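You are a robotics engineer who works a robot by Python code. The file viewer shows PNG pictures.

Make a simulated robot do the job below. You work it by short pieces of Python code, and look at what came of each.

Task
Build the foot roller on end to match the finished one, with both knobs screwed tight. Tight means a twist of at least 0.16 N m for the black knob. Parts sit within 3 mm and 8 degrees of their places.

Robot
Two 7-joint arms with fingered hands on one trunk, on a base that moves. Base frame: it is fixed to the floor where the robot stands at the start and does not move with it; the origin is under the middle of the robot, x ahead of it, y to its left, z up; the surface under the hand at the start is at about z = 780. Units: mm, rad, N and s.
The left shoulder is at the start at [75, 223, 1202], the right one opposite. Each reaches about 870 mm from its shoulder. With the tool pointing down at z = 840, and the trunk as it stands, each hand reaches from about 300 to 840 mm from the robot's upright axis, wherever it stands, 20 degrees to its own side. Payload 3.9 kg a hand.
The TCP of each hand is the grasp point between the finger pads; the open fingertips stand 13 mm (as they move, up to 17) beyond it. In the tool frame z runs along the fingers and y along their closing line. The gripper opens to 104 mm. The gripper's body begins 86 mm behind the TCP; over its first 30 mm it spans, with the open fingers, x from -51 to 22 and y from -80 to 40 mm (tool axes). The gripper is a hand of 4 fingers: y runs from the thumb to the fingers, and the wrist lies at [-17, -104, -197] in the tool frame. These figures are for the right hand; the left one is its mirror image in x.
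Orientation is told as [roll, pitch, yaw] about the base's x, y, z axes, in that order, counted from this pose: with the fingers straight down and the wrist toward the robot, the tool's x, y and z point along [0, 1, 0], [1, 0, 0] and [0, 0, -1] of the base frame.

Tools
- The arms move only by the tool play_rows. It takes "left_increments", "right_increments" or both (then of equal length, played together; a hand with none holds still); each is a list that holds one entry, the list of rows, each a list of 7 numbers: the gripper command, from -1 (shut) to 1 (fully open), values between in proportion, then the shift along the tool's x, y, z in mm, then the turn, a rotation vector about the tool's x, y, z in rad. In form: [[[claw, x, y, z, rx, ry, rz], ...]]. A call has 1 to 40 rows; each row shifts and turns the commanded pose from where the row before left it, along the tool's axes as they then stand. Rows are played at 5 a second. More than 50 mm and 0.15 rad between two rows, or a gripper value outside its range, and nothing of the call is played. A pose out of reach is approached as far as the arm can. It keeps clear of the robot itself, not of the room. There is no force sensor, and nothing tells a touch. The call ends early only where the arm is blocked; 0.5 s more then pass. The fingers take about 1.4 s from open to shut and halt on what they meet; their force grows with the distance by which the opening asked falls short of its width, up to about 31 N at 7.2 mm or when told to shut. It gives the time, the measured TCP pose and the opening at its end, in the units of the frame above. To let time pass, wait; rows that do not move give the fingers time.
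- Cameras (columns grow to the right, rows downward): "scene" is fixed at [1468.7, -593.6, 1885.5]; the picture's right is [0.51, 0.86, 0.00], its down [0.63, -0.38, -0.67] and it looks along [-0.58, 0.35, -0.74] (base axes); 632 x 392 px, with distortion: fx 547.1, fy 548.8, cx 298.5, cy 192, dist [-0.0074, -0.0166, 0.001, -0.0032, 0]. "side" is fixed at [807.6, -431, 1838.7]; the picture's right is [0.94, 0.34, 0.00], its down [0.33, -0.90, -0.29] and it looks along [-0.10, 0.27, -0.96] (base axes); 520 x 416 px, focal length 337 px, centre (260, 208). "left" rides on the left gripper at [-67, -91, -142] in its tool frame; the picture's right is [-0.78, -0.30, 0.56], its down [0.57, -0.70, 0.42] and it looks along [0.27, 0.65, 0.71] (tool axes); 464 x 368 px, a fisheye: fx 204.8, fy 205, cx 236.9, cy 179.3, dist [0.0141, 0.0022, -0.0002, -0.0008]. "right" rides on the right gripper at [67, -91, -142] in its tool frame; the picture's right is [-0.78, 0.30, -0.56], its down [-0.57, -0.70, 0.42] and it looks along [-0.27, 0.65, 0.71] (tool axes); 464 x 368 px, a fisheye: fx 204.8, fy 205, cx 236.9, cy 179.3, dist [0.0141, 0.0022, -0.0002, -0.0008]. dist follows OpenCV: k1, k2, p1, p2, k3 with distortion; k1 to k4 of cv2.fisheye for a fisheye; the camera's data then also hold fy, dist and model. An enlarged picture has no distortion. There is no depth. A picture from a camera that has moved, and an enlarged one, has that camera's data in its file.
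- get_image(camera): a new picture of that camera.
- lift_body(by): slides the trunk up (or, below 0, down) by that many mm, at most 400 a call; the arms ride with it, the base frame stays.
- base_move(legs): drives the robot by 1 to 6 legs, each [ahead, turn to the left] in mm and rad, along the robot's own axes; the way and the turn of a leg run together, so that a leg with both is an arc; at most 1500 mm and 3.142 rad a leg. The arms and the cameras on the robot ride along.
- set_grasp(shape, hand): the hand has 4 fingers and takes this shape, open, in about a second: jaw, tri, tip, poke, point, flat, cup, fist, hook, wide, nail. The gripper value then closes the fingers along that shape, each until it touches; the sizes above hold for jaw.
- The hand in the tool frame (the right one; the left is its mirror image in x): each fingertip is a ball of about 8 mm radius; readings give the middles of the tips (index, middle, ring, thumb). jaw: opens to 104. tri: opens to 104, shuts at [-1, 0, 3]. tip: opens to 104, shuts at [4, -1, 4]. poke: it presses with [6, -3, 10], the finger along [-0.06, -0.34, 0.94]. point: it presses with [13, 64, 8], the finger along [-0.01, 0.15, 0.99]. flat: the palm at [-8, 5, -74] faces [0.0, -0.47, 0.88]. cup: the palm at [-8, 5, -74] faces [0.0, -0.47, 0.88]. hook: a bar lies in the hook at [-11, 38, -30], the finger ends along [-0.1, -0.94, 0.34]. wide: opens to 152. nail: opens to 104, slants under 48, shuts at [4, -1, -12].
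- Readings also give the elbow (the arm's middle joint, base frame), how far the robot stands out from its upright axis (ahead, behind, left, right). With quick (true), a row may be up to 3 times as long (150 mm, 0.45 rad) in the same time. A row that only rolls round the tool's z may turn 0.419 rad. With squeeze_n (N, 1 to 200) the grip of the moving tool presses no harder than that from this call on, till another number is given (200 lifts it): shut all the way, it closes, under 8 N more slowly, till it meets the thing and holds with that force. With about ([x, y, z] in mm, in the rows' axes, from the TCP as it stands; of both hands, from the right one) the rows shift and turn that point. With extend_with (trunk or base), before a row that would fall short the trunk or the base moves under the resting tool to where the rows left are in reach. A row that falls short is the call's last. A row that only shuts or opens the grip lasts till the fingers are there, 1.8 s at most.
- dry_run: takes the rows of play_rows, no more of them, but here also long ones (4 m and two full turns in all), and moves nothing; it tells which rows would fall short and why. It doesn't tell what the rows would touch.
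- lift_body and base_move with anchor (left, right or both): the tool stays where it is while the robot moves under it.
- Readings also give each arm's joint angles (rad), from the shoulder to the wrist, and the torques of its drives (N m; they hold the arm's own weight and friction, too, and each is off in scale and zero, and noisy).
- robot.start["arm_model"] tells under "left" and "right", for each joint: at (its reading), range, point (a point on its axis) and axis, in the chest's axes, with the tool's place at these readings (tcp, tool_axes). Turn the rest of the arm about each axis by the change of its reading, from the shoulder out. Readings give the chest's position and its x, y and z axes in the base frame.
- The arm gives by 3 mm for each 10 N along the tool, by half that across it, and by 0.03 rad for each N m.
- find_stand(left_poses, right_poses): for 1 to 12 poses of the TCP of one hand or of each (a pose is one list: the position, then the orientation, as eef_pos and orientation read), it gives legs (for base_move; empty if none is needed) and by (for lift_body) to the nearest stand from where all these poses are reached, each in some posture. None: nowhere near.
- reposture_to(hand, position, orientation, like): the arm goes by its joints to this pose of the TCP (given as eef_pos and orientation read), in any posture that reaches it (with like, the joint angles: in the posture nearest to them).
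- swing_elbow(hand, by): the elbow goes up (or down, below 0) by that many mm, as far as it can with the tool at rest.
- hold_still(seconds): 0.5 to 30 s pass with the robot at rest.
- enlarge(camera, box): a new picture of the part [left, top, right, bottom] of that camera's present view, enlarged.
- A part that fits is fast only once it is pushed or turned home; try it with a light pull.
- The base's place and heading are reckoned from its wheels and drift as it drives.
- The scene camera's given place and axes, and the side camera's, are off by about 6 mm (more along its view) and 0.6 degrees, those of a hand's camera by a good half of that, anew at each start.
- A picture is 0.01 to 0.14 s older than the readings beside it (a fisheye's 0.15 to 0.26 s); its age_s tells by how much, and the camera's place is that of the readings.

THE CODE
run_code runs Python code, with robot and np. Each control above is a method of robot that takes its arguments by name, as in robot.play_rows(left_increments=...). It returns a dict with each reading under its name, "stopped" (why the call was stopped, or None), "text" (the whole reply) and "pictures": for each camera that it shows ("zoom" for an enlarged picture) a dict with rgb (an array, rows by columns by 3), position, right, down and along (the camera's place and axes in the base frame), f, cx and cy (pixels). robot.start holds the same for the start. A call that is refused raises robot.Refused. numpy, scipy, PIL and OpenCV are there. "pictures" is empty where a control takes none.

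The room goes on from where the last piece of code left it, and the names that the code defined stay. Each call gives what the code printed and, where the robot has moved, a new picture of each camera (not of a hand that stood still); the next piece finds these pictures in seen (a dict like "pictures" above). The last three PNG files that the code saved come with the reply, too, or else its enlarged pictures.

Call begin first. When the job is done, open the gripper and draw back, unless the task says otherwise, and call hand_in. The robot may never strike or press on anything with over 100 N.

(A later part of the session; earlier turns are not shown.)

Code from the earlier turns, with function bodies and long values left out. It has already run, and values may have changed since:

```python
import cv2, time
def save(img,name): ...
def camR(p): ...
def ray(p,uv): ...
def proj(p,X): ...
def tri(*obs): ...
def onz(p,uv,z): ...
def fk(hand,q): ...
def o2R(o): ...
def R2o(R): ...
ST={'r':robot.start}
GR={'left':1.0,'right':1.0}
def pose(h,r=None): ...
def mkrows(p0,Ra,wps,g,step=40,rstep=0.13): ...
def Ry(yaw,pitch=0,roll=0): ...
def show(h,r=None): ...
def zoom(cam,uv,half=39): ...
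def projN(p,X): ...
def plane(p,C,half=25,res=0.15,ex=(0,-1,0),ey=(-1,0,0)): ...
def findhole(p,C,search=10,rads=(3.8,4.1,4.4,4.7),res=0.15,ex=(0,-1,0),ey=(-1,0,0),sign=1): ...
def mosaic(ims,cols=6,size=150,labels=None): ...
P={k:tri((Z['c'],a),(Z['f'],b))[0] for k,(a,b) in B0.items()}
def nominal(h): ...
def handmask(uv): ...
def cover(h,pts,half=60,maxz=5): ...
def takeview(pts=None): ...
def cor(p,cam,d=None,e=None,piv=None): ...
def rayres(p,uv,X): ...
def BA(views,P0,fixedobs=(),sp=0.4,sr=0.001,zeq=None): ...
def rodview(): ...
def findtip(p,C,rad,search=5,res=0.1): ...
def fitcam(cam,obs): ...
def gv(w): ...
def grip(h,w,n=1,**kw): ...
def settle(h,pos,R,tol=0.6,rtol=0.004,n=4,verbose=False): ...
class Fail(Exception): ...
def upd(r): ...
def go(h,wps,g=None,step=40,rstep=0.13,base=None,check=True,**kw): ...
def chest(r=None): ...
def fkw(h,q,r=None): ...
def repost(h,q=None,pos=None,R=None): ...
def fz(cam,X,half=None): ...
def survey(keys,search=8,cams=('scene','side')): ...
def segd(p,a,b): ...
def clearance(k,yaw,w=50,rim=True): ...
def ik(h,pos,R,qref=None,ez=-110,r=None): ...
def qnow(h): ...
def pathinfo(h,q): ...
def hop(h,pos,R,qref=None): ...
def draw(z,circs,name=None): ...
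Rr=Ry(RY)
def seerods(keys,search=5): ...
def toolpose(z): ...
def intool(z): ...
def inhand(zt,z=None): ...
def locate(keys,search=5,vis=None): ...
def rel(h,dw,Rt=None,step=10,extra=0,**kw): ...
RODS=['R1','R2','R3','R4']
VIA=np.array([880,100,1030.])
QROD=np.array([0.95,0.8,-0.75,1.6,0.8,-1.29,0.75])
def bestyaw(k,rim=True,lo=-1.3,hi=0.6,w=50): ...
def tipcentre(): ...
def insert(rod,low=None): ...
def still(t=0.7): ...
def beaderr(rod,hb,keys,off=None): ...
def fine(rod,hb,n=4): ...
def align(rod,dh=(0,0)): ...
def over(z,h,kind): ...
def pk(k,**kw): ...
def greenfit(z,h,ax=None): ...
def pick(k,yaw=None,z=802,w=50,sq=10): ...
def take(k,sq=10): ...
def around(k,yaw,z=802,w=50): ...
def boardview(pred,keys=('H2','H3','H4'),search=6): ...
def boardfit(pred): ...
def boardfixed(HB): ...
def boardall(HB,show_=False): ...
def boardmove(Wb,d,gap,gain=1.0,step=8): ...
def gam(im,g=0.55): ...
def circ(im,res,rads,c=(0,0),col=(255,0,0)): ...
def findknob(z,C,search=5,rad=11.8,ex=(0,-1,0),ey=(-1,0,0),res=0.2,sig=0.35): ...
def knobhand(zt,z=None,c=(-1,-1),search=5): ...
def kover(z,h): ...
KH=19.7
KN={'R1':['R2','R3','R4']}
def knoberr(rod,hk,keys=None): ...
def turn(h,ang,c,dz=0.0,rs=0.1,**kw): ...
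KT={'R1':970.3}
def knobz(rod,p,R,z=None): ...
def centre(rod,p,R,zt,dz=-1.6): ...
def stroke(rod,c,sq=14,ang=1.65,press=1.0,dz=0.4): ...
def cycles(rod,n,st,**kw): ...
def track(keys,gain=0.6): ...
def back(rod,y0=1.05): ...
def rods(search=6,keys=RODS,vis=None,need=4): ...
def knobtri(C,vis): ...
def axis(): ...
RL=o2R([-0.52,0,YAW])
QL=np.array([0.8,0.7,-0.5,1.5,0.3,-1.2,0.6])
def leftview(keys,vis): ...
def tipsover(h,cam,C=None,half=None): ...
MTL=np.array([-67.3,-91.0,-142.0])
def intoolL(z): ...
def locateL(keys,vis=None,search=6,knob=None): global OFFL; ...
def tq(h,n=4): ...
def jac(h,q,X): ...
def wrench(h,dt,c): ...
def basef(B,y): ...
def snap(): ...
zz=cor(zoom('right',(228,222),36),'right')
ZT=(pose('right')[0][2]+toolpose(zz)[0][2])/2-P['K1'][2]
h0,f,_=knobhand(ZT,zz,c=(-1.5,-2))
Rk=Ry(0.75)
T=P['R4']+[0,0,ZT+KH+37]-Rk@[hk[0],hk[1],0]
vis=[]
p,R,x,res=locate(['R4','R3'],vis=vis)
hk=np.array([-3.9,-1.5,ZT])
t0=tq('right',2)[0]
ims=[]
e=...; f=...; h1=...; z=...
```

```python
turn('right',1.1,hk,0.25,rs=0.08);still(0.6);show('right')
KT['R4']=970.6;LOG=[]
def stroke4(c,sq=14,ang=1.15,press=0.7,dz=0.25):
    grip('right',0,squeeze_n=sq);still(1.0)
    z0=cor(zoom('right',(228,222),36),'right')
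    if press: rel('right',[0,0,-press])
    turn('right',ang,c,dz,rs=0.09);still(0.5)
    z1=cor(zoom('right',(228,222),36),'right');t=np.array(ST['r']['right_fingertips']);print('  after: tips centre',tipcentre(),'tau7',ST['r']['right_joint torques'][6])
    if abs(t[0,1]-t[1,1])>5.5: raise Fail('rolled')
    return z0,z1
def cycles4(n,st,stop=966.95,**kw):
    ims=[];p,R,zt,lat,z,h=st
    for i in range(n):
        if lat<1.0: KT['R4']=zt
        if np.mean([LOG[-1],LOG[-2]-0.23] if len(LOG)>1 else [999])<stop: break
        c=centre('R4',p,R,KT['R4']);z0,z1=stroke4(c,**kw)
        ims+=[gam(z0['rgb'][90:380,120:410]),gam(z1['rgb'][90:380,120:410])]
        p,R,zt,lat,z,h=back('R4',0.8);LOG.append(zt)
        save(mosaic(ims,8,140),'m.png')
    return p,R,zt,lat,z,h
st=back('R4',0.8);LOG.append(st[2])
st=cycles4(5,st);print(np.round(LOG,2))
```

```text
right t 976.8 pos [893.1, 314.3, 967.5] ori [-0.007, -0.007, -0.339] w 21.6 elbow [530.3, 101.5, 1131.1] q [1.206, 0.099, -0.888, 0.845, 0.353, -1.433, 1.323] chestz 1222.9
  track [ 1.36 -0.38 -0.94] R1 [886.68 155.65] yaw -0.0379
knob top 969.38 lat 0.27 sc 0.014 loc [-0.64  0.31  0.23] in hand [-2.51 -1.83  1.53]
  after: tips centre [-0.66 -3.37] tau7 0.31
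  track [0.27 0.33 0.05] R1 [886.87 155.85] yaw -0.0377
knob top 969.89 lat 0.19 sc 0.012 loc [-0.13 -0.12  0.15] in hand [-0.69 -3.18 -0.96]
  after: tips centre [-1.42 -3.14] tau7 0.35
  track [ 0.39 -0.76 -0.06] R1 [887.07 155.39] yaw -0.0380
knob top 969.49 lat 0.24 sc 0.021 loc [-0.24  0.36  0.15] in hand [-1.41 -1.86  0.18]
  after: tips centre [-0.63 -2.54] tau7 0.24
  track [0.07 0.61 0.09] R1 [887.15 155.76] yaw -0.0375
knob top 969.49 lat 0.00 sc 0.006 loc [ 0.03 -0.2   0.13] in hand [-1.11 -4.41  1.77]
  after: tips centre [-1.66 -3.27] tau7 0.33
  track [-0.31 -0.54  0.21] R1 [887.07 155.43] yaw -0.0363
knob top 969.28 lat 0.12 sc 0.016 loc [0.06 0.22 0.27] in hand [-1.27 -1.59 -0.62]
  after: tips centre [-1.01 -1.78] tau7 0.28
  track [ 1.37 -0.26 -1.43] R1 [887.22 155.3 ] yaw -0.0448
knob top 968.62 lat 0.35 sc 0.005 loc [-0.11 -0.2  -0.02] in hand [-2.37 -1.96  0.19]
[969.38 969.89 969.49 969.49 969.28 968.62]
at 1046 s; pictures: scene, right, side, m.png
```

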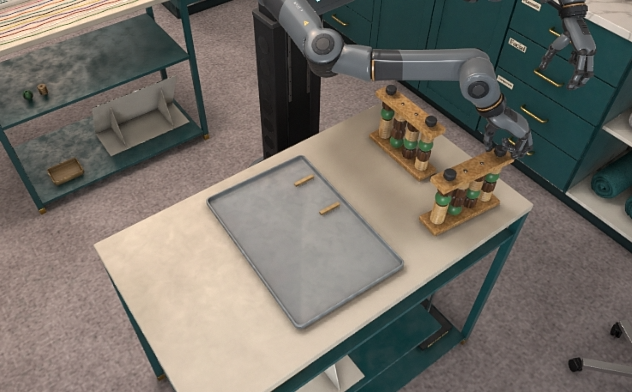

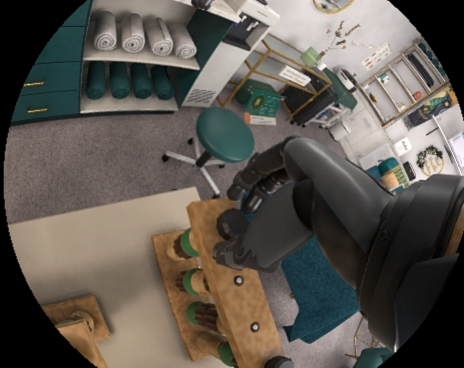

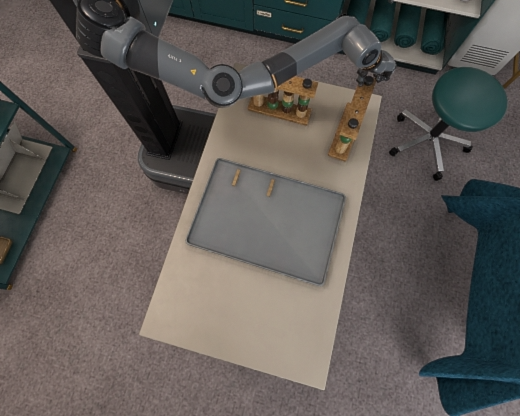

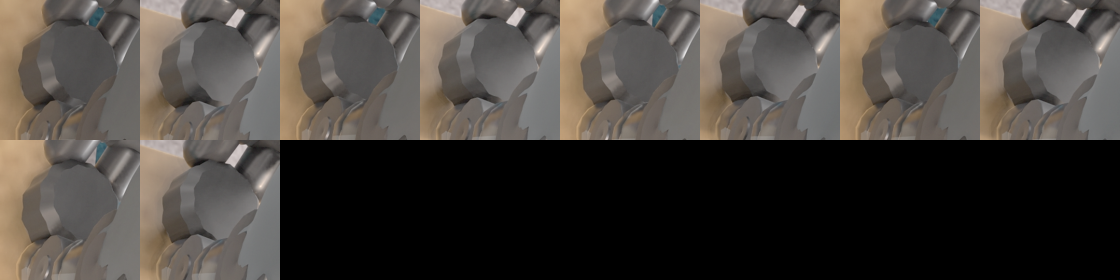

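```python
st=cycles4(11,st,stop=966.3);print(np.round(LOG,2),len(LOG))
```

```text
after: tips centre [ 1.78 -3.45] tau7 0.35
  track [-0.02 -0.12 -0.46] R1 [886.99 155.24] yaw -0.0476
knob top 968.01 lat 0.64 sc 0.021 loc [-0.03  0.1   0.27] in hand [ 0.3  -1.93  1.04]
  after: tips centre [ 1.73 -2.59] tau7 0.4
  track [-0.2  -0.57 -0.1 ] R1 [886.82 154.9 ] yaw -0.0482
knob top 967.50 lat 0.20 sc 0.016 loc [0.14 0.2  0.27] in hand [-0.77 -2.24  1.13]
  after: tips centre [ 0.8  -3.07] tau7 0.42
  track [-1.3   0.39  0.21] R1 [886.14 155.12] yaw -0.0470
knob top 967.34 lat 0.16 sc 0.028 loc [ 0.54 -0.17  0.33] in hand [ 0.97 -1.33  1.86]
  after: tips centre [ 3.05 -2.63] tau7 0.45
  track [0.32 1.26 0.52] R1 [886.57 155.87] yaw -0.0438
knob top 967.86 lat 0.20 sc 0.014 loc [-0.16 -0.48  0.27] in hand [-0.05 -2.33  0.93]
  after: tips centre [-0.31 -2.48] tau7 0.42
  track [0.1  0.29 0.09] R1 [886.68 156.04] yaw -0.0433
knob top 967.81 lat 0.28 sc -0.009 loc [-0.01 -0.08  0.22] in hand [-2.51 -1.43 -0.96]
  after: tips centre [-0.68 -3.28] tau7 0.38
  track [ 0.79  0.14 -0.79] R1 [886.78 156.14] yaw -0.0481
knob top 966.95 lat 0.24 sc 0.019 loc [-0.31 -0.03  0.26] in hand [-1.62 -1.49  1.14]
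  after: tips centre [ 0.85 -3.69] tau7 0.37
  track [-0.25 -0.94 -0.29] R1 [886.49 155.59] yaw -0.0498
knob top 966.95 lat 0.00 sc 0.015 loc [0.53 0.12 0.17] in hand [-0.94 -1.8  -0.94]
  after: tips centre [-0.83 -3.76] tau7 0.17
  track [0.15 0.68 0.59] R1 [886.86 155.98] yaw -0.0462
knob top 967.11 lat 0.16 sc 0.018 loc [-0.04 -0.28  0.09] in hand [-1.85 -2.41  1.11]
  after: tips centre [ 0.63 -3.  ] tau7 0.42
  track [ 0.43  0.05 -0.55] R1 [886.86 156.02] yaw -0.0496
knob top 966.40 lat 0.08 sc 0.014 loc [-0.19  0.03  0.33] in hand [-1.7  -0.7   1.05]
  after: tips centre [ 0.21 -2.9 ] tau7 0.33
  track [-0.    0.35  0.52] R1 [887.1  156.22] yaw -0.0465
knob top 966.56 lat 0.16 sc 0.016 loc [ 0.01 -0.15  0.16] in hand [-0.46 -3.77  0.53]
  after: tips centre [ 0.1  -2.34] tau7 0.41
  track [ 0.4  -0.9  -0.67] R1 [887.03 155.7 ] yaw -0.0505
knob top 966.05 lat 0.20 sc 0.035 loc [-0.16  0.39  0.34] in hand [ 0.66 -0.86  0.41]
[969.38 969.89 969.49 969.49 969.28 968.62 968.01 967.5  967.34 967.86
 967.81 966.95 966.95 967.11 966.4  966.56 966.05] 17
at 1194 s; pictures: scene, side, m.png
```

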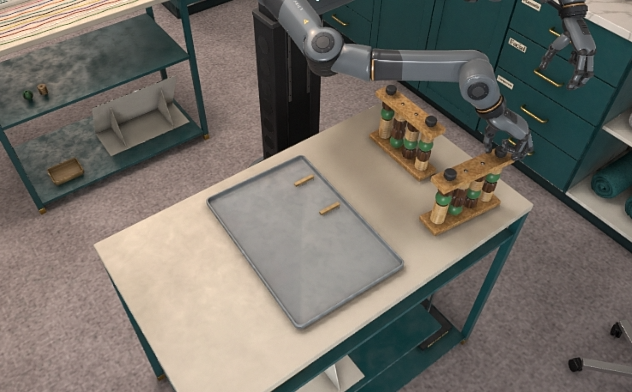

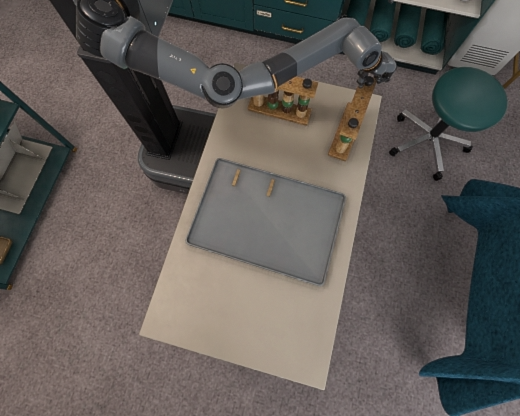

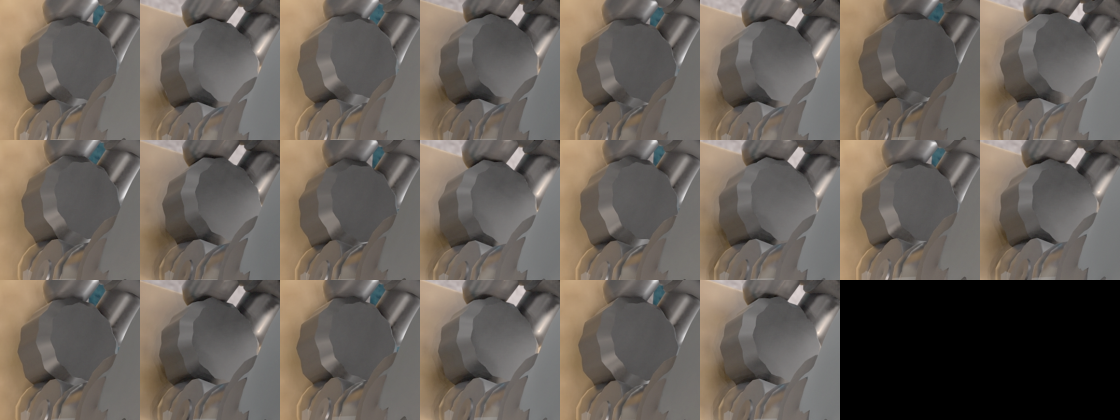

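```python
grip('right',50);p,R=pose('right');go('right',[(p+[0,0,55],R)],step=14);go('right',[(VIA,Rr)])
hop('right',[800,-20,1030],Ry(0.0));still(0.8)
def knobs():
    vis=[];out={}
    for k in('R1','R4'):
        X,rs=knobtri(np.r_[P[k][:2],966.3],vis);out[k]=X;print(k,X,rs,(X-P[k])[:2])
    return out,mosaic(vis,4,200)
rods(keys=['R2','R3'],need=3);KK,m=knobs();save(m,'o.png')
d=KK['R4']-KK['R1'];d[2]=0;d/=np.linalg.norm(d);c=(KK['R4']+KK['R1'])/4+(P['R2']+P['R3'])/4
for i,k in enumerate(RODS): P[k][:2]=(c+d*52*(i-1.5))[:2]
ur,YAW=axis();print(YAW)
grip('right',76)
RR=o2R([0.52,0,YAW]);TRr=np.r_[(P['R1']-6*ur)[:2],938.7]-RR@[-1,-0.7,3.5]
q,e=ik('right',TRr-90*RR[:,2],RR,QROD);pa=pathinfo('right',q);print(q,e,pa[::2]);assert pa[:,2].min()>985
hop('right',TRr-90*RR[:,2],RR,QROD);still(0.7)
go('right',[(TRr-42*RR[:,2],RR)],step=15);still(0.8);print(TRr-42*RR[:,2]-pose('right')[0])
go('right',[(TRr-14*RR[:,2],RR),(TRr,RR)],step=7);still(0.9)
for i in range(2):
    e=TRr-pose('right')[0];print(e)
    if np.linalg.norm(e)<1.3: break
    rel('right',0.8*e);still(0.8)
grip('right',62,n=2);show('right')
save(np.hstack([tipsover('right','scene'),tipsover('right','side')[:389]]),'m.png')
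```

```text
rods shift [ 10.17  -9.97 -11.63] res [0.3 0.6 0.3 0.6]
R1 [887.12 156.62 966.02] [0.1, 0.1] [-0.19 -0.29]
R4 [893.64 312.12 967.13] [0.0, 0.0] [ 0.33 -0.67]
-0.04189300899100397
[ 0.67  0.8  -0.43  1.62  0.91 -1.08  0.9 ] 0.0002932040561632983 [[ 799.97  -20.22 1030.11]
 [ 819.08    5.4  1024.25]
 [ 837.04   31.12 1020.38]
 [ 854.01   56.55 1018.48]
 [ 870.16   81.32 1018.5 ]
 [ 885.67  105.1  1020.34]]
[-0.59  1.03  1.48]
[ 0.49 -0.52 -1.57]
[ 0.69 -1.62 -0.67]
right t 1211.6 pos [886.7, 149.5, 941.9] ori [0.516, -0.002, -0.04] w 62.4 elbow [466.0, -104.9, 1051.9] q [0.63, 0.651, -0.52, 1.524, 0.744, -0.965, 0.927] chestz 1221.0
at 1212 s; pictures: scene, right, side, o.png, m.png
```

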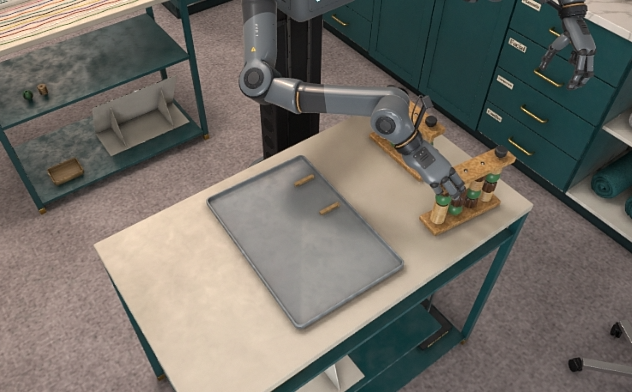

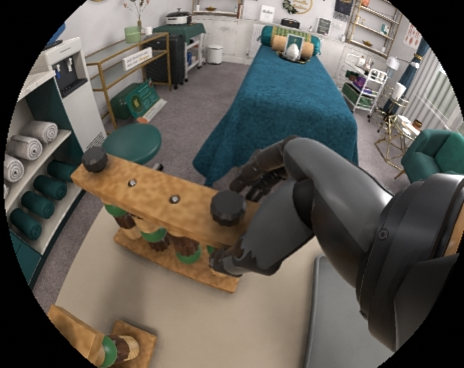

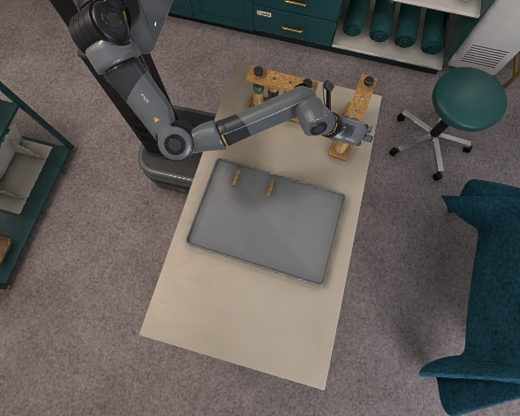

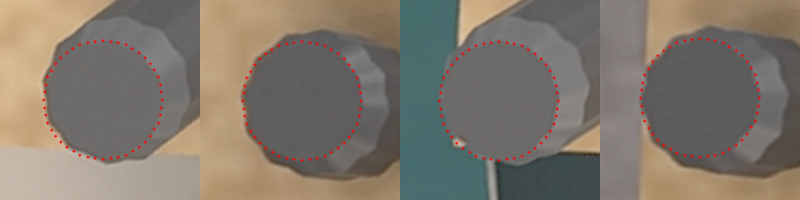

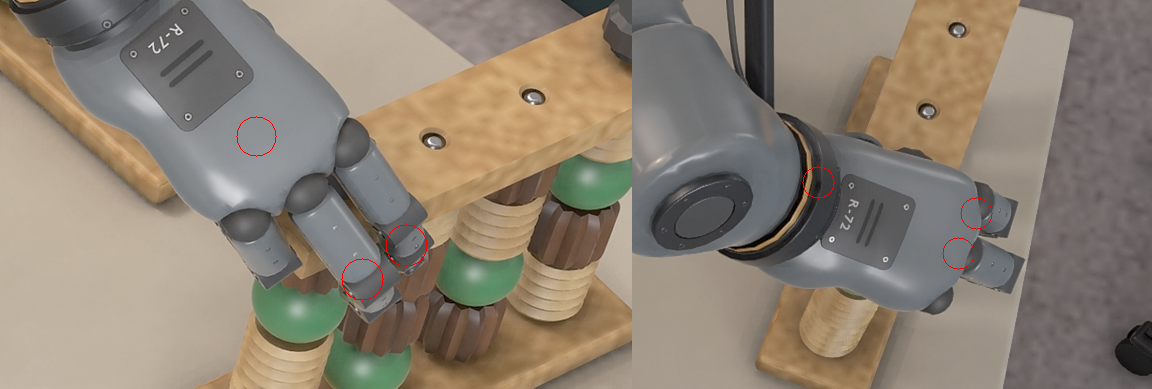

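```python
grip('right',0,squeeze_n=8);still(1.5);grip('right',0,squeeze_n=25);still(1.5);print(ST['r']['right_fingertips'],ST['r']['right_gripper_width'])
vis=[];X,rs=knobtri(np.r_[P['R4'][:2],967.1],vis);print(X,rs,X[:2]-P['R4'][:2])
if max(rs)<0.6: 
    dd=X[:2]-KK['R4'][:2]
    for i,k in enumerate(RODS): P[k][:2]+=dd*i/3
KT['R4']=967.1
MTL=MTL+RL.T@np.array([-5.4,-1.9,-1.6]);OFFL=np.zeros(3);print(MTL)
grip('left',46)
YL=0.45;Rk=Ry(YL);T=np.r_[P['R4'][:2],KT['R4']]-Rk@[1,-2,0]
q,e=ik('left',T+[0,0,65],Rk,QL);pa=pathinfo('left',q);print(q,e,pa[::2]);assert pa[:,2].min()>1000
hop('left',T+[0,0,65],Rk,QL);still(0.7)
go('left',[(T+[0,0,26],Rk)],step=14);still(0.9);show('left');print(T+[0,0,26]-pose('left')[0])
p,R=pose('left');print(robot.dry_run(left_increments=[mkrows(p,R,[(p+[0,0,-28],R),(p+[0,0,-29],Ry(-0.65))],GR['left'])])['text'][:250])
vis=[];print(locateL(['R2','R3'],vis)[2:])
def knobL(zt,c=(1,-2),search=4):
    z=cor(zoom('left',(246,222),36),'left');f=findknob(intoolL(z),[c[0],c[1],zt],search=search,ex=(1,0,0),ey=(0,1,0));return f['X'],f,z
def koverL(z,h):
    ax=np.array([0,0,1.]);q=dict(intoolL(z));q['rgb']=gam(z['rgb']);return draw(q,[(h,ax,11.8),(h+3*ax,ax,15),(h+12*ax,ax,15)])
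c=R.T@(np.r_[P['R4'][:2],KT['R4']]-p);h,f,z=knobL(c[2],c);print(c,h,f['score']);save(koverL(z,h),'m.png')
```

```text
[[8.9, 29.6, 3.7], [-10.5, 28.6, 3.8], [-30.5, -4.2, -64.2], [-1.3, -31.2, 3.1]] 40.6
[893.66 312.5  966.82] [0.1, 0.1] [ 0.05 -0.04]
[ -68.33  -96.32 -139.57]
[ 1.55  0.42 -1.44  1.1   1.01 -1.3   1.45] 0.008478175140119865 [[ 829.17  540.05 1058.79]
 [ 847.74  452.11 1045.68]
 [ 856.53  382.38 1032.61]
 [ 863.26  335.69 1021.66]
 [ 875.01  313.38 1018.59]
 [ 895.94  312.88 1032.03]]
left t 1223.5 pos [897.2, 311.2, 992.4] ori [-0.003, -0.001, 0.456] w 46.5 elbow [509.1, 488.7, 1220.8] q [1.487, 0.386, -1.47, 1.075, 0.96, -1.248, 1.491] chestz 1222.5
[-1.33  1.69  0.7 ]
every row is in reach
left fingertips at the last pose, as now bent (base frame): [[914.0, 287.0, 959.0], [927.0, 303.0, 960.0], [908.0, 341.0, 1017.0], [871.0, 332.0, 961.0]]
(array([ 0.34,  0.14, -0.71, -0.35,  0.01,  2.45]), np.float64(0.07316346277348629))
[ 3.19 -2.47 25.29] [ 2.99 -2.67 25.29] 0.04452892379863005
at 1223 s; pictures: scene, right, left, side, m.png
```

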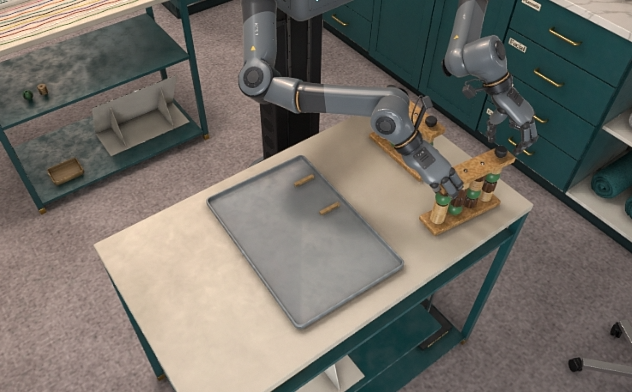

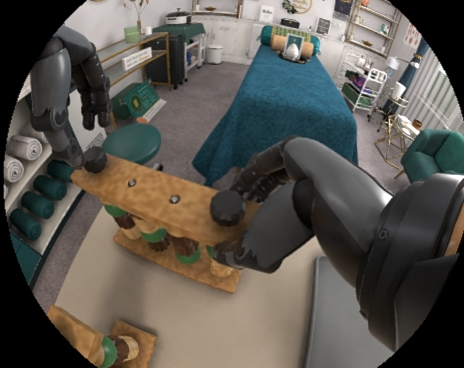

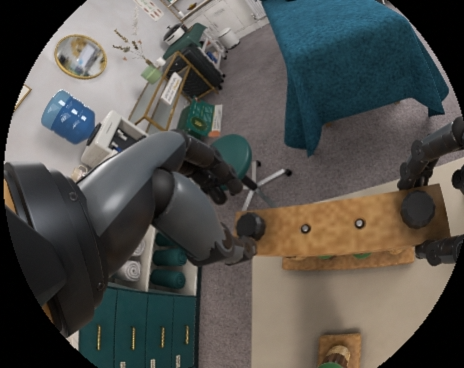

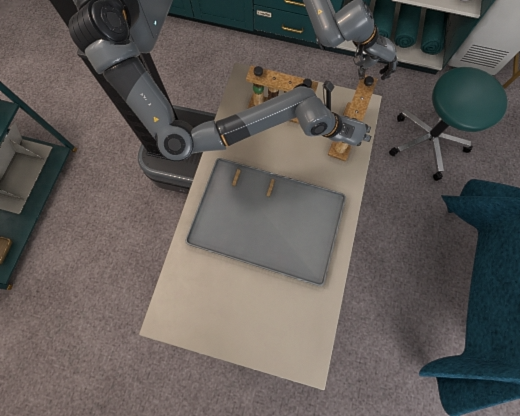

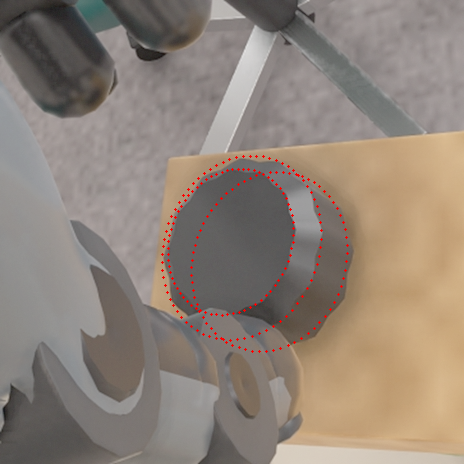

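```python
def centreL(dz=-1.6):
    for i in range(4):
        p,R,x,res=locateL(['R3','R2']);p=(p+pose('left')[0])/2
        e=np.r_[P['R4'][:2],KT['R4']]-(p+R@[1,-2,dz])
        if (np.hypot(e[0],e[1])<1.0 and abs(e[2])<1.0) or i==3: break
        rel('left',0.8*e);still(0.8)
    c=R.T@(np.r_[P['R4'][:2],KT['R4']]-p);h,f,z=knobL(c[2],c);print('centred',c,'seen',h,'q',qnow('left'));return c
def backL():
    grip('left',30,n=1);grip('left',45,n=2)
    p,R=pose('left');Rn=Ry(YL);T=np.r_[P['R4'][:2],KT['R4']]-Rn@[1,-2,-0.7]
    go('left',[(p+[0,0,1.2],R),(T,Rn)],rstep=0.11);still(0.9)
go('left',[(T+[0,0,18],Rk),(T+[0,0,0.5],Rk)],step=7);still(0.9)
c=centreL(-0.5)
BL=[];QB=[]
for i in range(7):
    turn('left',0.15,c,0,rs=0.05);m,s=tq('left',3);BL.append((R2o(pose('left')[1])[2],m));print(round(BL[-1][0],3),m,qnow('left'))
backL()
def strokeL(sq,step=0.15,n=7,lim=0.3,rs=0.05):
    c=centreL(-1.5);grip('left',0,squeeze_n=sq);still(1.3);ims=[];tw=0
    for i in range(n):
        turn('left',step,c,0.03,rs=rs);y=R2o(pose('left')[1])[2];m,s=tq('left',3);w,sd=wrench('left',m-basef(BL,y),c);tw=-w[5]
        t=np.array(ST['r']['left_fingertips'])
        print(' yaw %.3f'%y,'dtau',m-basef(BL,y),'F',w[:3].round(1),'twist %.2f +- %.2f'%(tw,sd[5]),t[[0,1,3],:2].tolist())
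        z=cor(zoom('left',(246,222),36),'left');ims.append(gam(z['rgb'][90:380,60:350]))
        if tw>lim or abs(t[0,1]-t[1,1])>6: break
    save(mosaic(ims,7,170),'m.png');return tw
tw=strokeL(20)
```

```text
centred [ 1.18 -2.39 -0.96] seen [ 1.58 -2.39 -0.96] q [ 1.45  0.37 -1.49  1.05  0.93 -1.21  1.5 ]
0.297 [20.24  5.7   7.31 -0.31 -1.33  0.15 -0.04] [ 1.45  0.43 -1.5   1.13  0.94 -1.11  1.39]
0.15 [20.22  5.55  7.54 -0.17 -1.3   0.22 -0.02] [ 1.43  0.47 -1.49  1.16  0.96 -1.03  1.25]
-0.002 [20.14  5.82  7.72 -0.04 -1.22  0.38 -0.05] [ 1.42  0.5  -1.48  1.18  1.   -0.95  1.09]
-0.157 [20.28  6.16  7.91  0.09 -1.18  0.45 -0.03] [ 1.41  0.53 -1.46  1.19  1.06 -0.86  0.9 ]
-0.301 [20.34  6.05  7.94 -0.04 -1.1   0.54 -0.02] [ 1.42  0.55 -1.46  1.18  1.19 -0.8   0.69]
-0.456 [20.57  6.23  7.89  0.15 -1.04  0.63 -0.02] [ 1.41  0.55 -1.42  1.15  1.32 -0.77  0.43]
-0.601 [20.7   6.48  7.58  0.55 -0.92  0.69 -0.03] [ 1.4   0.53 -1.36  1.08  1.46 -0.78  0.15]
centred [ 1.19 -1.77 -0.92] seen [ 0.79 -1.77 -0.92] q [ 1.48  0.37 -1.52  1.06  0.97 -1.2   1.51]
 yaw 0.298 dtau [-0.58  0.78 -0.68 -0.34  0.18 -0.33 -0.06] F [-0.7  1.6 -0.5] twist 0.04 +- 0.09 [[-7.9, 17.4], [11.3, 16.2], [0.3, -20.4]]
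 yaw 0.153 dtau [ 1.25  1.22  0.55 -0.74 -0.34  0.04  0.  ] F [1.  1.1 1.9] twist 0.07 +- 0.08 [[-7.9, 17.4], [11.3, 16.2], [0.4, -21.4]]
 yaw -0.002 dtau [ 1.54 -0.14  0.99 -0.08 -0.16  0.3   0.04] F [ 0.7 -0.7  2.1] twist 0.05 +- 0.07 [[-7.9, 17.4], [11.0, 15.0], [0.1, -22.5]]
 yaw -0.152 dtau [ 2.83 -0.43  1.95  0.21 -0.26  0.56  0.09] F [ 0.4 -1.5  4.1] twist 0.03 +- 0.06 [[-7.9, 17.4], [11.0, 15.0], [0.1, -22.5]]
 yaw -0.298 dtau [ 2.11 -0.24  1.49  0.11 -0.15  0.37  0.05] F [ 0.1 -0.8  3.3] twist 0.05 +- 0.06 [[-7.6, 14.9], [11.1, 13.1], [0.0, -19.3]]
 yaw -0.446 dtau [ 1.64  0.35  0.91 -0.35 -0.28  0.37  0.  ] F [ 1.5 -0.2  1.9] twist 0.02 +- 0.07 [[-7.6, 14.9], [11.1, 13.1], [0.0, -19.3]]
 yaw -0.597 dtau [ 0.67 -0.85  0.13  0.73  0.24 -0.04  0.04] F [-1.5 -1.   1. ] twist 0.01 +- 0.09 [[-7.6, 14.9], [11.1, 13.1], [0.0, -19.3]]
at 1274 s; pictures: scene, right, left, side, m.png
```

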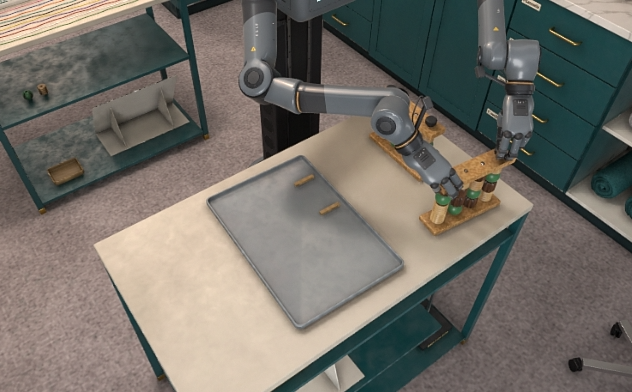

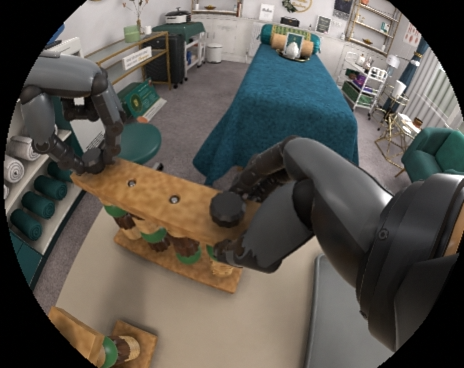

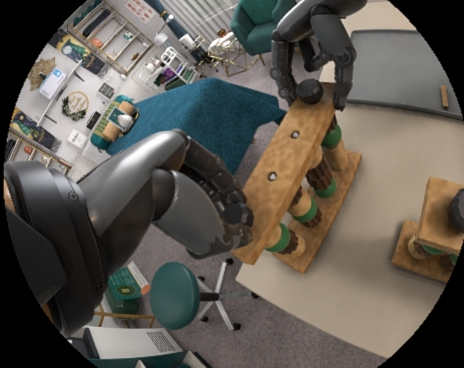

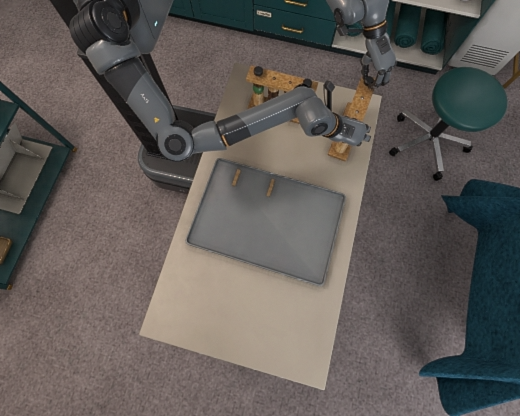

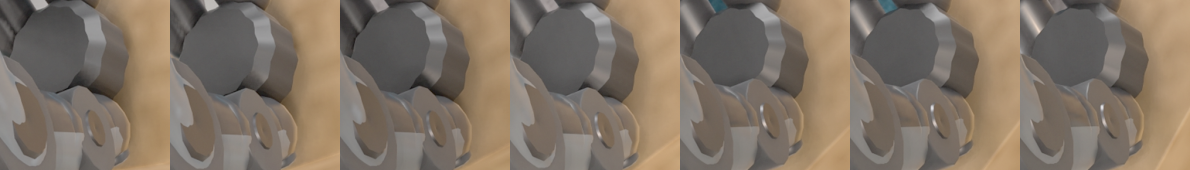

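```python
for j in range(4):
    backL();KT['R4']=max(966.0,KT['R4']-0.2);tw=strokeL(20,lim=0.22)
    if tw>0.22: break
print(j,tw)
```

```text
centred [ 1.08 -1.54 -2.44] seen [ 1.68 -1.54 -2.44] q [ 1.46  0.38 -1.52  1.07  0.94 -1.19  1.52]
 yaw 0.300 dtau [ 2.45  1.03  0.98 -0.02 -0.52  0.13  0.04] F [-0.6  0.5  3.8] twist 0.06 +- 0.09 [[-8.0, 15.4], [11.5, 14.4], [-0.7, -16.9]]
 yaw 0.149 dtau [ 2.28  1.46  0.99 -0.69 -0.54 -0.08  0.01] F [0.  1.2 3.8] twist -0.02 +- 0.08 [[-7.5, 14.8], [10.2, 13.8], [-0.7, -16.9]]
 yaw -0.000 dtau [ 0.71  1.15  0.54 -0.37 -0.15 -0.22 -0.05] F [-1.3  1.6  2.3] twist 0.05 +- 0.07 [[-7.5, 14.8], [10.2, 13.8], [-0.8, -16.2]]
 yaw -0.151 dtau [ 0.31 -0.62  0.63  0.36  0.15  0.04  0.02] F [-1.  -0.5  1.2] twist 0.04 +- 0.06 [[-7.5, 14.8], [10.2, 13.8], [-0.8, -16.2]]
 yaw -0.298 dtau [ 1.31 -1.6   1.36  0.89  0.13  0.59  0.1 ] F [ 0.3 -2.5  1.7] twist 0.06 +- 0.06 [[-7.5, 14.8], [10.2, 13.8], [-0.8, -16.2]]
 yaw -0.450 dtau [ 0.78 -0.85  0.79  0.61  0.15  0.16  0.05] F [-0.9 -1.1  1.5] twist 0.04 +- 0.07 [[-7.5, 14.8], [10.2, 13.8], [-0.8, -16.2]]
 yaw -0.599 dtau [ 1.37  0.13  0.5  -0.5  -0.22  0.25 -0.04] F [ 1.9 -0.2  1.2] twist 0.08 +- 0.09 [[-8.1, 13.6], [10.9, 14.1], [-0.5, -17.1]]
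centred [ 1.31 -1.42 -0.55] seen [ 1.71 -1.02 -0.55] q [ 1.47  0.37 -1.52  1.05  0.96 -1.2   1.51]
 yaw 0.299 dtau [ 0.41  0.45 -0.25 -0.24 -0.16  0.13  0.  ] F [ 1.2  0.2 -0.2] twist 0.05 +- 0.09 [[-7.6, 16.9], [10.8, 16.9], [0.5, -22.5]]
 yaw 0.145 dtau [ 0.03  1.13 -0.21 -0.96 -0.24 -0.11 -0.04] F [ 1.8  1.3 -0.2] twist 0.03 +- 0.08 [[-7.6, 16.9], [10.8, 16.9], [-1.1, -22.2]]
 yaw 0.005 dtau [-0.11  0.5  -0.06 -0.62 -0.15  0.03 -0.03] F [ 1.8  0.5 -0.5] twist 0.04 +- 0.07 [[-7.6, 16.9], [10.8, 16.9], [0.0, -21.8]]
 yaw -0.149 dtau [-0.09 -0.2   0.23 -0.24 -0.03  0.09 -0.  ] F [ 1.2 -0.3 -0.3] twist 0.02 +- 0.06 [[-7.6, 16.9], [10.8, 16.9], [0.0, -21.8]]
 yaw -0.301 dtau [-0.44 -0.27 -0.12 -0.12  0.02  0.01 -0.02] F [ 0.9 -0.3 -0.9] twist 0.02 +- 0.06 [[-8.0, 15.2], [10.7, 16.0], [0.2, -19.9]]
 yaw -0.450 dtau [ 1.23  1.12  0.61 -0.82 -0.39  0.27 -0.03] F [1.9 0.8 1.4] twist 0.03 +- 0.07 [[-8.4, 12.8], [10.5, 14.6], [-0.7, -17.5]]
 yaw -0.601 dtau [ 0.33  0.11 -0.31 -0.25 -0.15  0.16 -0.02] F [ 1.4 -0.3 -0.5] twist -0.02 +- 0.09 [[-8.4, 12.8], [11.7, 14.9], [-0.7, -17.5]]
centred [ 1.7  -1.36 -2.41] seen [ 2.1  -0.56 -2.41] q [ 1.48  0.37 -1.56  1.05  0.98 -1.18  1.52]
 yaw 0.305 dtau [ 1.59  0.28  0.33 -0.32 -0.34  0.34  0.03] F [ 2.  -0.5  1.1] twist 0.06 +- 0.09 [[-8.2, 17.1], [10.4, 15.8], [0.2, -20.1]]
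 yaw 0.150 dtau [ 2.88 -0.34  1.63  0.21 -0.38  0.59  0.1 ] F [ 0.9 -1.6  3.6] twist 0.05 +- 0.08 [[-8.2, 17.1], [11.1, 16.1], [1.1, -18.8]]
 yaw -0.002 dtau [ 2.65  0.13  1.66 -0.61 -0.45  0.41  0.09] F [ 2.2 -1.   3.4] twist -0.04 +- 0.07 [[-7.9, 16.8], [10.5, 13.6], [-0.2, -18.3]]
 yaw -0.147 dtau [ 2.45  1.31  1.59 -0.79 -0.48  0.19  0.02] F [0.6 0.9 4.2] twist 0.03 +- 0.06 [[-7.9, 16.8], [10.5, 13.6], [-0.1, -16.5]]
 yaw -0.299 dtau [ 0.85 -1.38  0.67  0.32  0.13  0.36  0.05] F [ 1.2 -1.9  0.5] twist 0.07 +- 0.06 [[-7.9, 15.5], [10.7, 14.3], [-0.1, -16.5]]
 yaw -0.448 dtau [ 1.55 -0.36  0.84 -0.33 -0.11  0.4   0.02] F [ 2.1 -0.9  1.4] twist 0.10 +- 0.07 [[-7.9, 15.5], [10.7, 14.3], [-1.1, -17.4]]
 yaw -0.596 dtau [ 1.69 -1.08  0.76  0.52  0.18  0.42  0.06] F [ 0.6 -1.8  1.6] twist 0.10 +- 0.09 [[-7.9, 15.5], [10.7, 14.3], [0.4, -16.9]]
centred [ 0.9  -2.21 -1.48] seen [ 1.1  -1.01 -1.48] q [ 1.5   0.37 -1.59  1.06  1.02 -1.16  1.53]
 yaw 0.298 dtau [-0.38  0.37 -0.62 -0.4   0.14 -0.06 -0.03] F [ 0.9  0.7 -1. ] twist 0.05 +- 0.09 [[-8.2, 17.6], [11.1, 16.6], [0.0, -21.3]]
 yaw 0.148 dtau [ 0.04  1.56 -0.44 -1.32 -0.24 -0.23 -0.03] F [ 2.1  1.9 -0.3] twist 0.01 +- 0.08 [[-8.2, 17.6], [11.1, 16.6], [1.4, -21.5]]
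 yaw -0.001 dtau [ 0.09  0.22  0.11 -0.21  0.09 -0.04 -0.01] F [-0.   0.5  0.4] twist 0.06 +- 0.07 [[-7.8, 18.1], [11.4, 15.6], [-0.2, -20.6]]
 yaw -0.150 dtau [-0.83 -0.7  -0.19 -0.15  0.25 -0.13 -0.02] F [ 0.6 -0.3 -1.1] twist 0.04 +- 0.06 [[-7.5, 18.7], [11.3, 16.6], [1.3, -20.2]]
 yaw -0.299 dtau [ 1.32 -1.17  1.2   0.3   0.04  0.57  0.08] F [ 1.6 -2.   1.3] twist 0.10 +- 0.06 [[-7.8, 17.4], [11.5, 15.7], [1.3, -20.2]]
 yaw -0.452 dtau [ 2.52 -1.15  1.63  0.37 -0.04  0.73  0.1 ] F [ 1.6 -2.4  2.7] twist 0.07 +- 0.07 [[-7.4, 15.5], [11.2, 14.9], [1.1, -18.5]]
 yaw -0.602 dtau [ 2.69 -1.35  1.39  0.87  0.2   0.58  0.14] F [ 0.1 -2.5  3.1] twist 0.02 +- 0.09 [[-8.1, 15.0], [11.2, 14.9], [1.1, -18.5]]
3 0.021297360346384225
at 1396 s; pictures: scene, right, side, m.png
```

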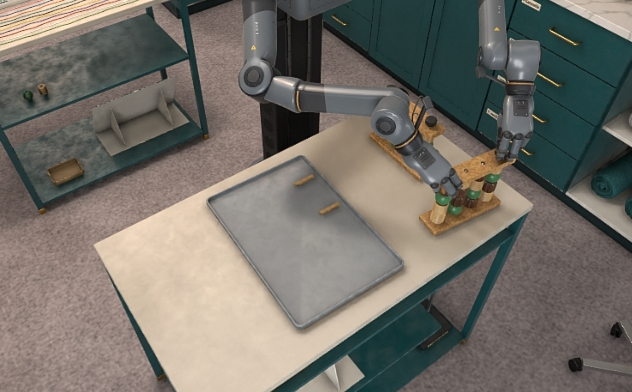

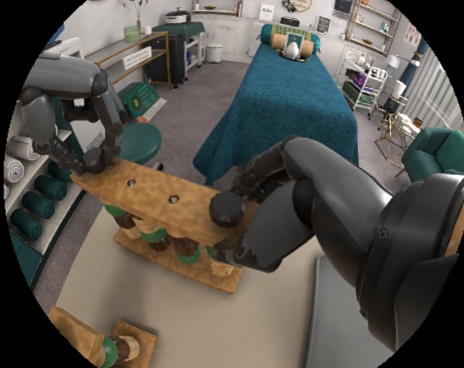

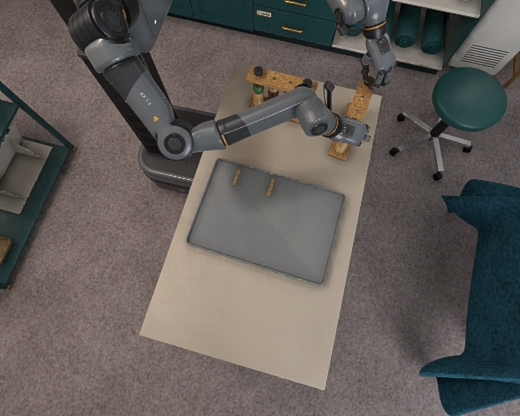

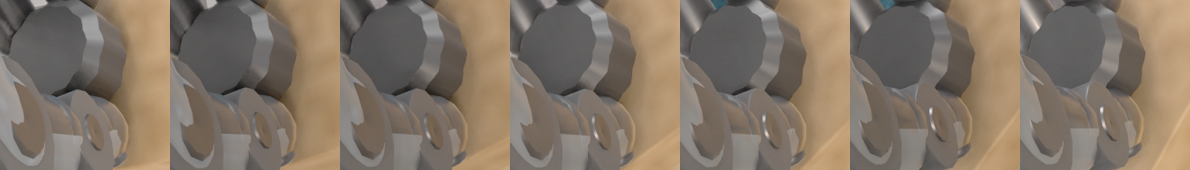

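```python
grip('left',30,n=1);grip('left',46,n=2);p,R=pose('left');print(p)
go('left',[(p+[0,0,35],R),(p+[-10,70,75],Ry(-0.2))],step=15);still(0.9)
vis=[];X,rs=knobtri(np.r_[P['R4'][:2],966.4],vis);print(X,rs,X[:2]-P['R4'][:2])
q=cor(nominal('right'),'right');z=cor(zoom('right',proj(q,X),30),'right')
save(np.hstack([mosaic(vis,1,232),gam(z['rgb'])]),'m.png');print(ST['r']['right_fingertips'])
```

```text
[893.6 311.4 965.1]
[894.29 312.43 965.84] [0.0, 0.0] [ 0.66 -0.49]
[[9.2, 23.5, 3.8], [-10.2, 23.7, 3.6], [-29.9, -4.0, -65.8], [0.2, -29.1, 2.9]]
at 1402 s; pictures: scene, left, side, m.png
```

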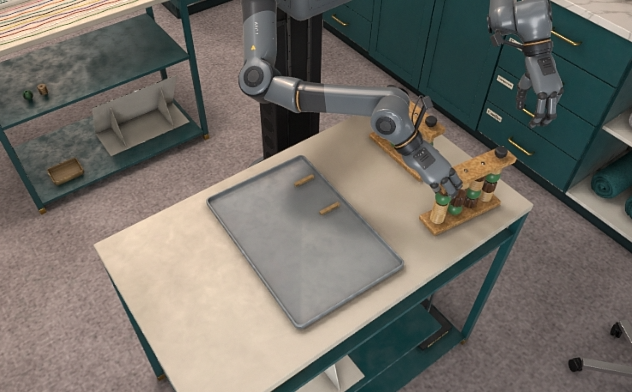

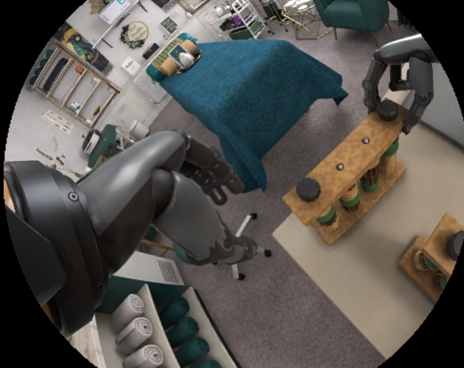

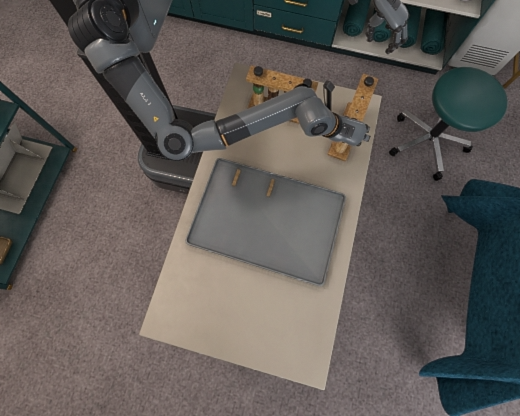

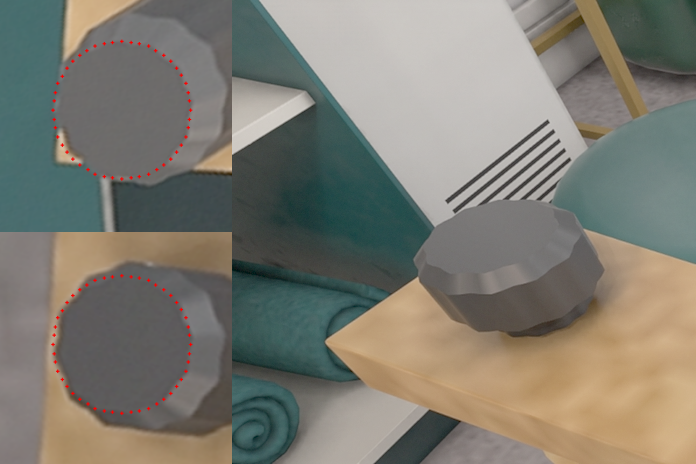

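```python
a=tipsover('right','scene');z=cor(zoom('right',(228,222),45),'right');save(np.hstack([a,gam(z['rgb'])[:389]]),'o.png')
grip('right',60,n=2);still(0.8);grip('right',0,squeeze_n=8);still(1.2);grip('right',0,squeeze_n=22);still(1.2);print(ST['r']['right_fingertips'])
vis=[];X,rs=knobtri(np.r_[P['R4'][:2],966.0],vis);print(X,rs,X[:2]-P['R4'][:2])
if max(rs)<0.6:
    dd=X[:2]-P['R4'][:2]
    for i,k in enumerate(RODS): P[k][:2]+=dd*(0.5+i/6)
KT['R4']=965.9
Rk=Ry(YL);T=np.r_[P['R4'][:2],KT['R4']]-Rk@[1,-2,0]
go('left',[(T+[0,0,45],Rk),(T+[0,0,26],Rk)],step=14);still(0.8)
go('left',[(T+[0,0,18],Rk),(T+[0,0,0],Rk)],step=7);still(0.9)
def strokeL(sq,step=0.15,n=7,lim=0.3,rs=0.05,dz=-2.3):
    c=centreL(dz);grip('left',0,squeeze_n=sq);still(1.3);ims=[];tw=0
    for i in range(n):
        turn('left',step,c,0.05,rs=rs);y=R2o(pose('left')[1])[2];m,s=tq('left',3);w,sd=wrench('left',m-basef(BL,y),c);tw=-w[5]
        t=np.array(ST['r']['left_fingertips'])
        print(' yaw %.3f'%y,'dtau',m-basef(BL,y),'F',w[:3].round(1),'twist %.2f +- %.2f'%(tw,sd[5]),t[[0,1,3],:2].tolist())
        z=cor(zoom('left',(246,222),36),'left');ims.append(gam(z['rgb'][90:380,60:350]))
        if tw>lim or abs(t[0,1]-t[1,1])>6: break
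    save(mosaic(ims,5,230),'m.png');return tw
tw=strokeL(200,step=0.11,n=9,lim=0.38,rs=0.04)
```

```text
[[8.6, 26.4, 5.1], [-11.2, 27.5, 3.6], [-30.5, -5.9, -63.6], [-0.1, -31.7, 3.2]]
[894.28 312.48 965.72] [0.1, 0.1] [ 0.65 -0.44]
centred [ 1.8  -2.19 -2.94] seen [ 2.4  -1.99 -2.94] q [ 1.51  0.36 -1.61  1.04  1.03 -1.16  1.54]
 yaw 0.339 dtau [ 1.04  1.05 -0.24 -1.32 -0.22  0.   -0.01] F [2.9 1.  0.5] twist 0.03 +- 0.09 [[-7.7, 15.0], [10.4, 15.5], [0.7, -22.1]]
 yaw 0.227 dtau [ 0.89  1.92 -0.35 -1.57 -0.19 -0.4  -0.09] F [1.3 2.6 1.5] twist 0.06 +- 0.09 [[-7.7, 15.0], [10.4, 15.5], [0.7, -22.1]]
 yaw 0.119 dtau [ 0.99  3.   -0.18 -2.3  -0.48 -0.43 -0.07] F [2.5 3.6 1.7] twist 0.06 +- 0.08 [[-7.7, 15.0], [10.4, 15.5], [0.7, -22.1]]
 yaw 0.013 dtau [-0.86  0.94 -0.74 -1.21  0.2  -0.56 -0.11] F [ 0.8  2.1 -0.6] twist 0.05 +- 0.07 [[-7.7, 15.0], [10.4, 15.5], [0.8, -22.3]]
 yaw -0.097 dtau [-0.01  1.28 -0.21 -0.9   0.04 -0.38 -0.12] F [-0.3  2.3  1. ] twist 0.16 +- 0.06 [[-7.7, 15.0], [10.4, 15.5], [-0.7, -22.8]]
 yaw -0.202 dtau [ 0.51  0.79 -0.01 -0.99 -0.05 -0.26 -0.12] F [0.8 1.5 1.1] twist 0.17 +- 0.06 [[-7.7, 15.0], [10.4, 15.5], [-0.7, -22.8]]
 yaw -0.312 dtau [ 0.69  1.17 -0.09 -1.45 -0.25 -0.24 -0.19] F [1.9 1.9 1. ] twist 0.22 +- 0.06 [[-7.7, 15.0], [10.4, 15.5], [0.0, -21.9]]
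 yaw -0.422 dtau [ 0.95  2.23 -0.01 -1.57 -0.47 -0.15 -0.22] F [1.4 3.  1.6] twist 0.23 +- 0.07 [[-8.1, 10.0], [10.8, 12.9], [2.2, -18.9]]
 yaw -0.535 dtau [ 0.06  2.19 -0.51 -1.62 -0.32 -0.41 -0.16] F [0.6 3.4 0.7] twist 0.18 +- 0.09 [[-7.0, 8.0], [11.1, 14.4], [1.8, -18.1]]
at 1442 s; pictures: scene, left, side, o.png, m.png
```

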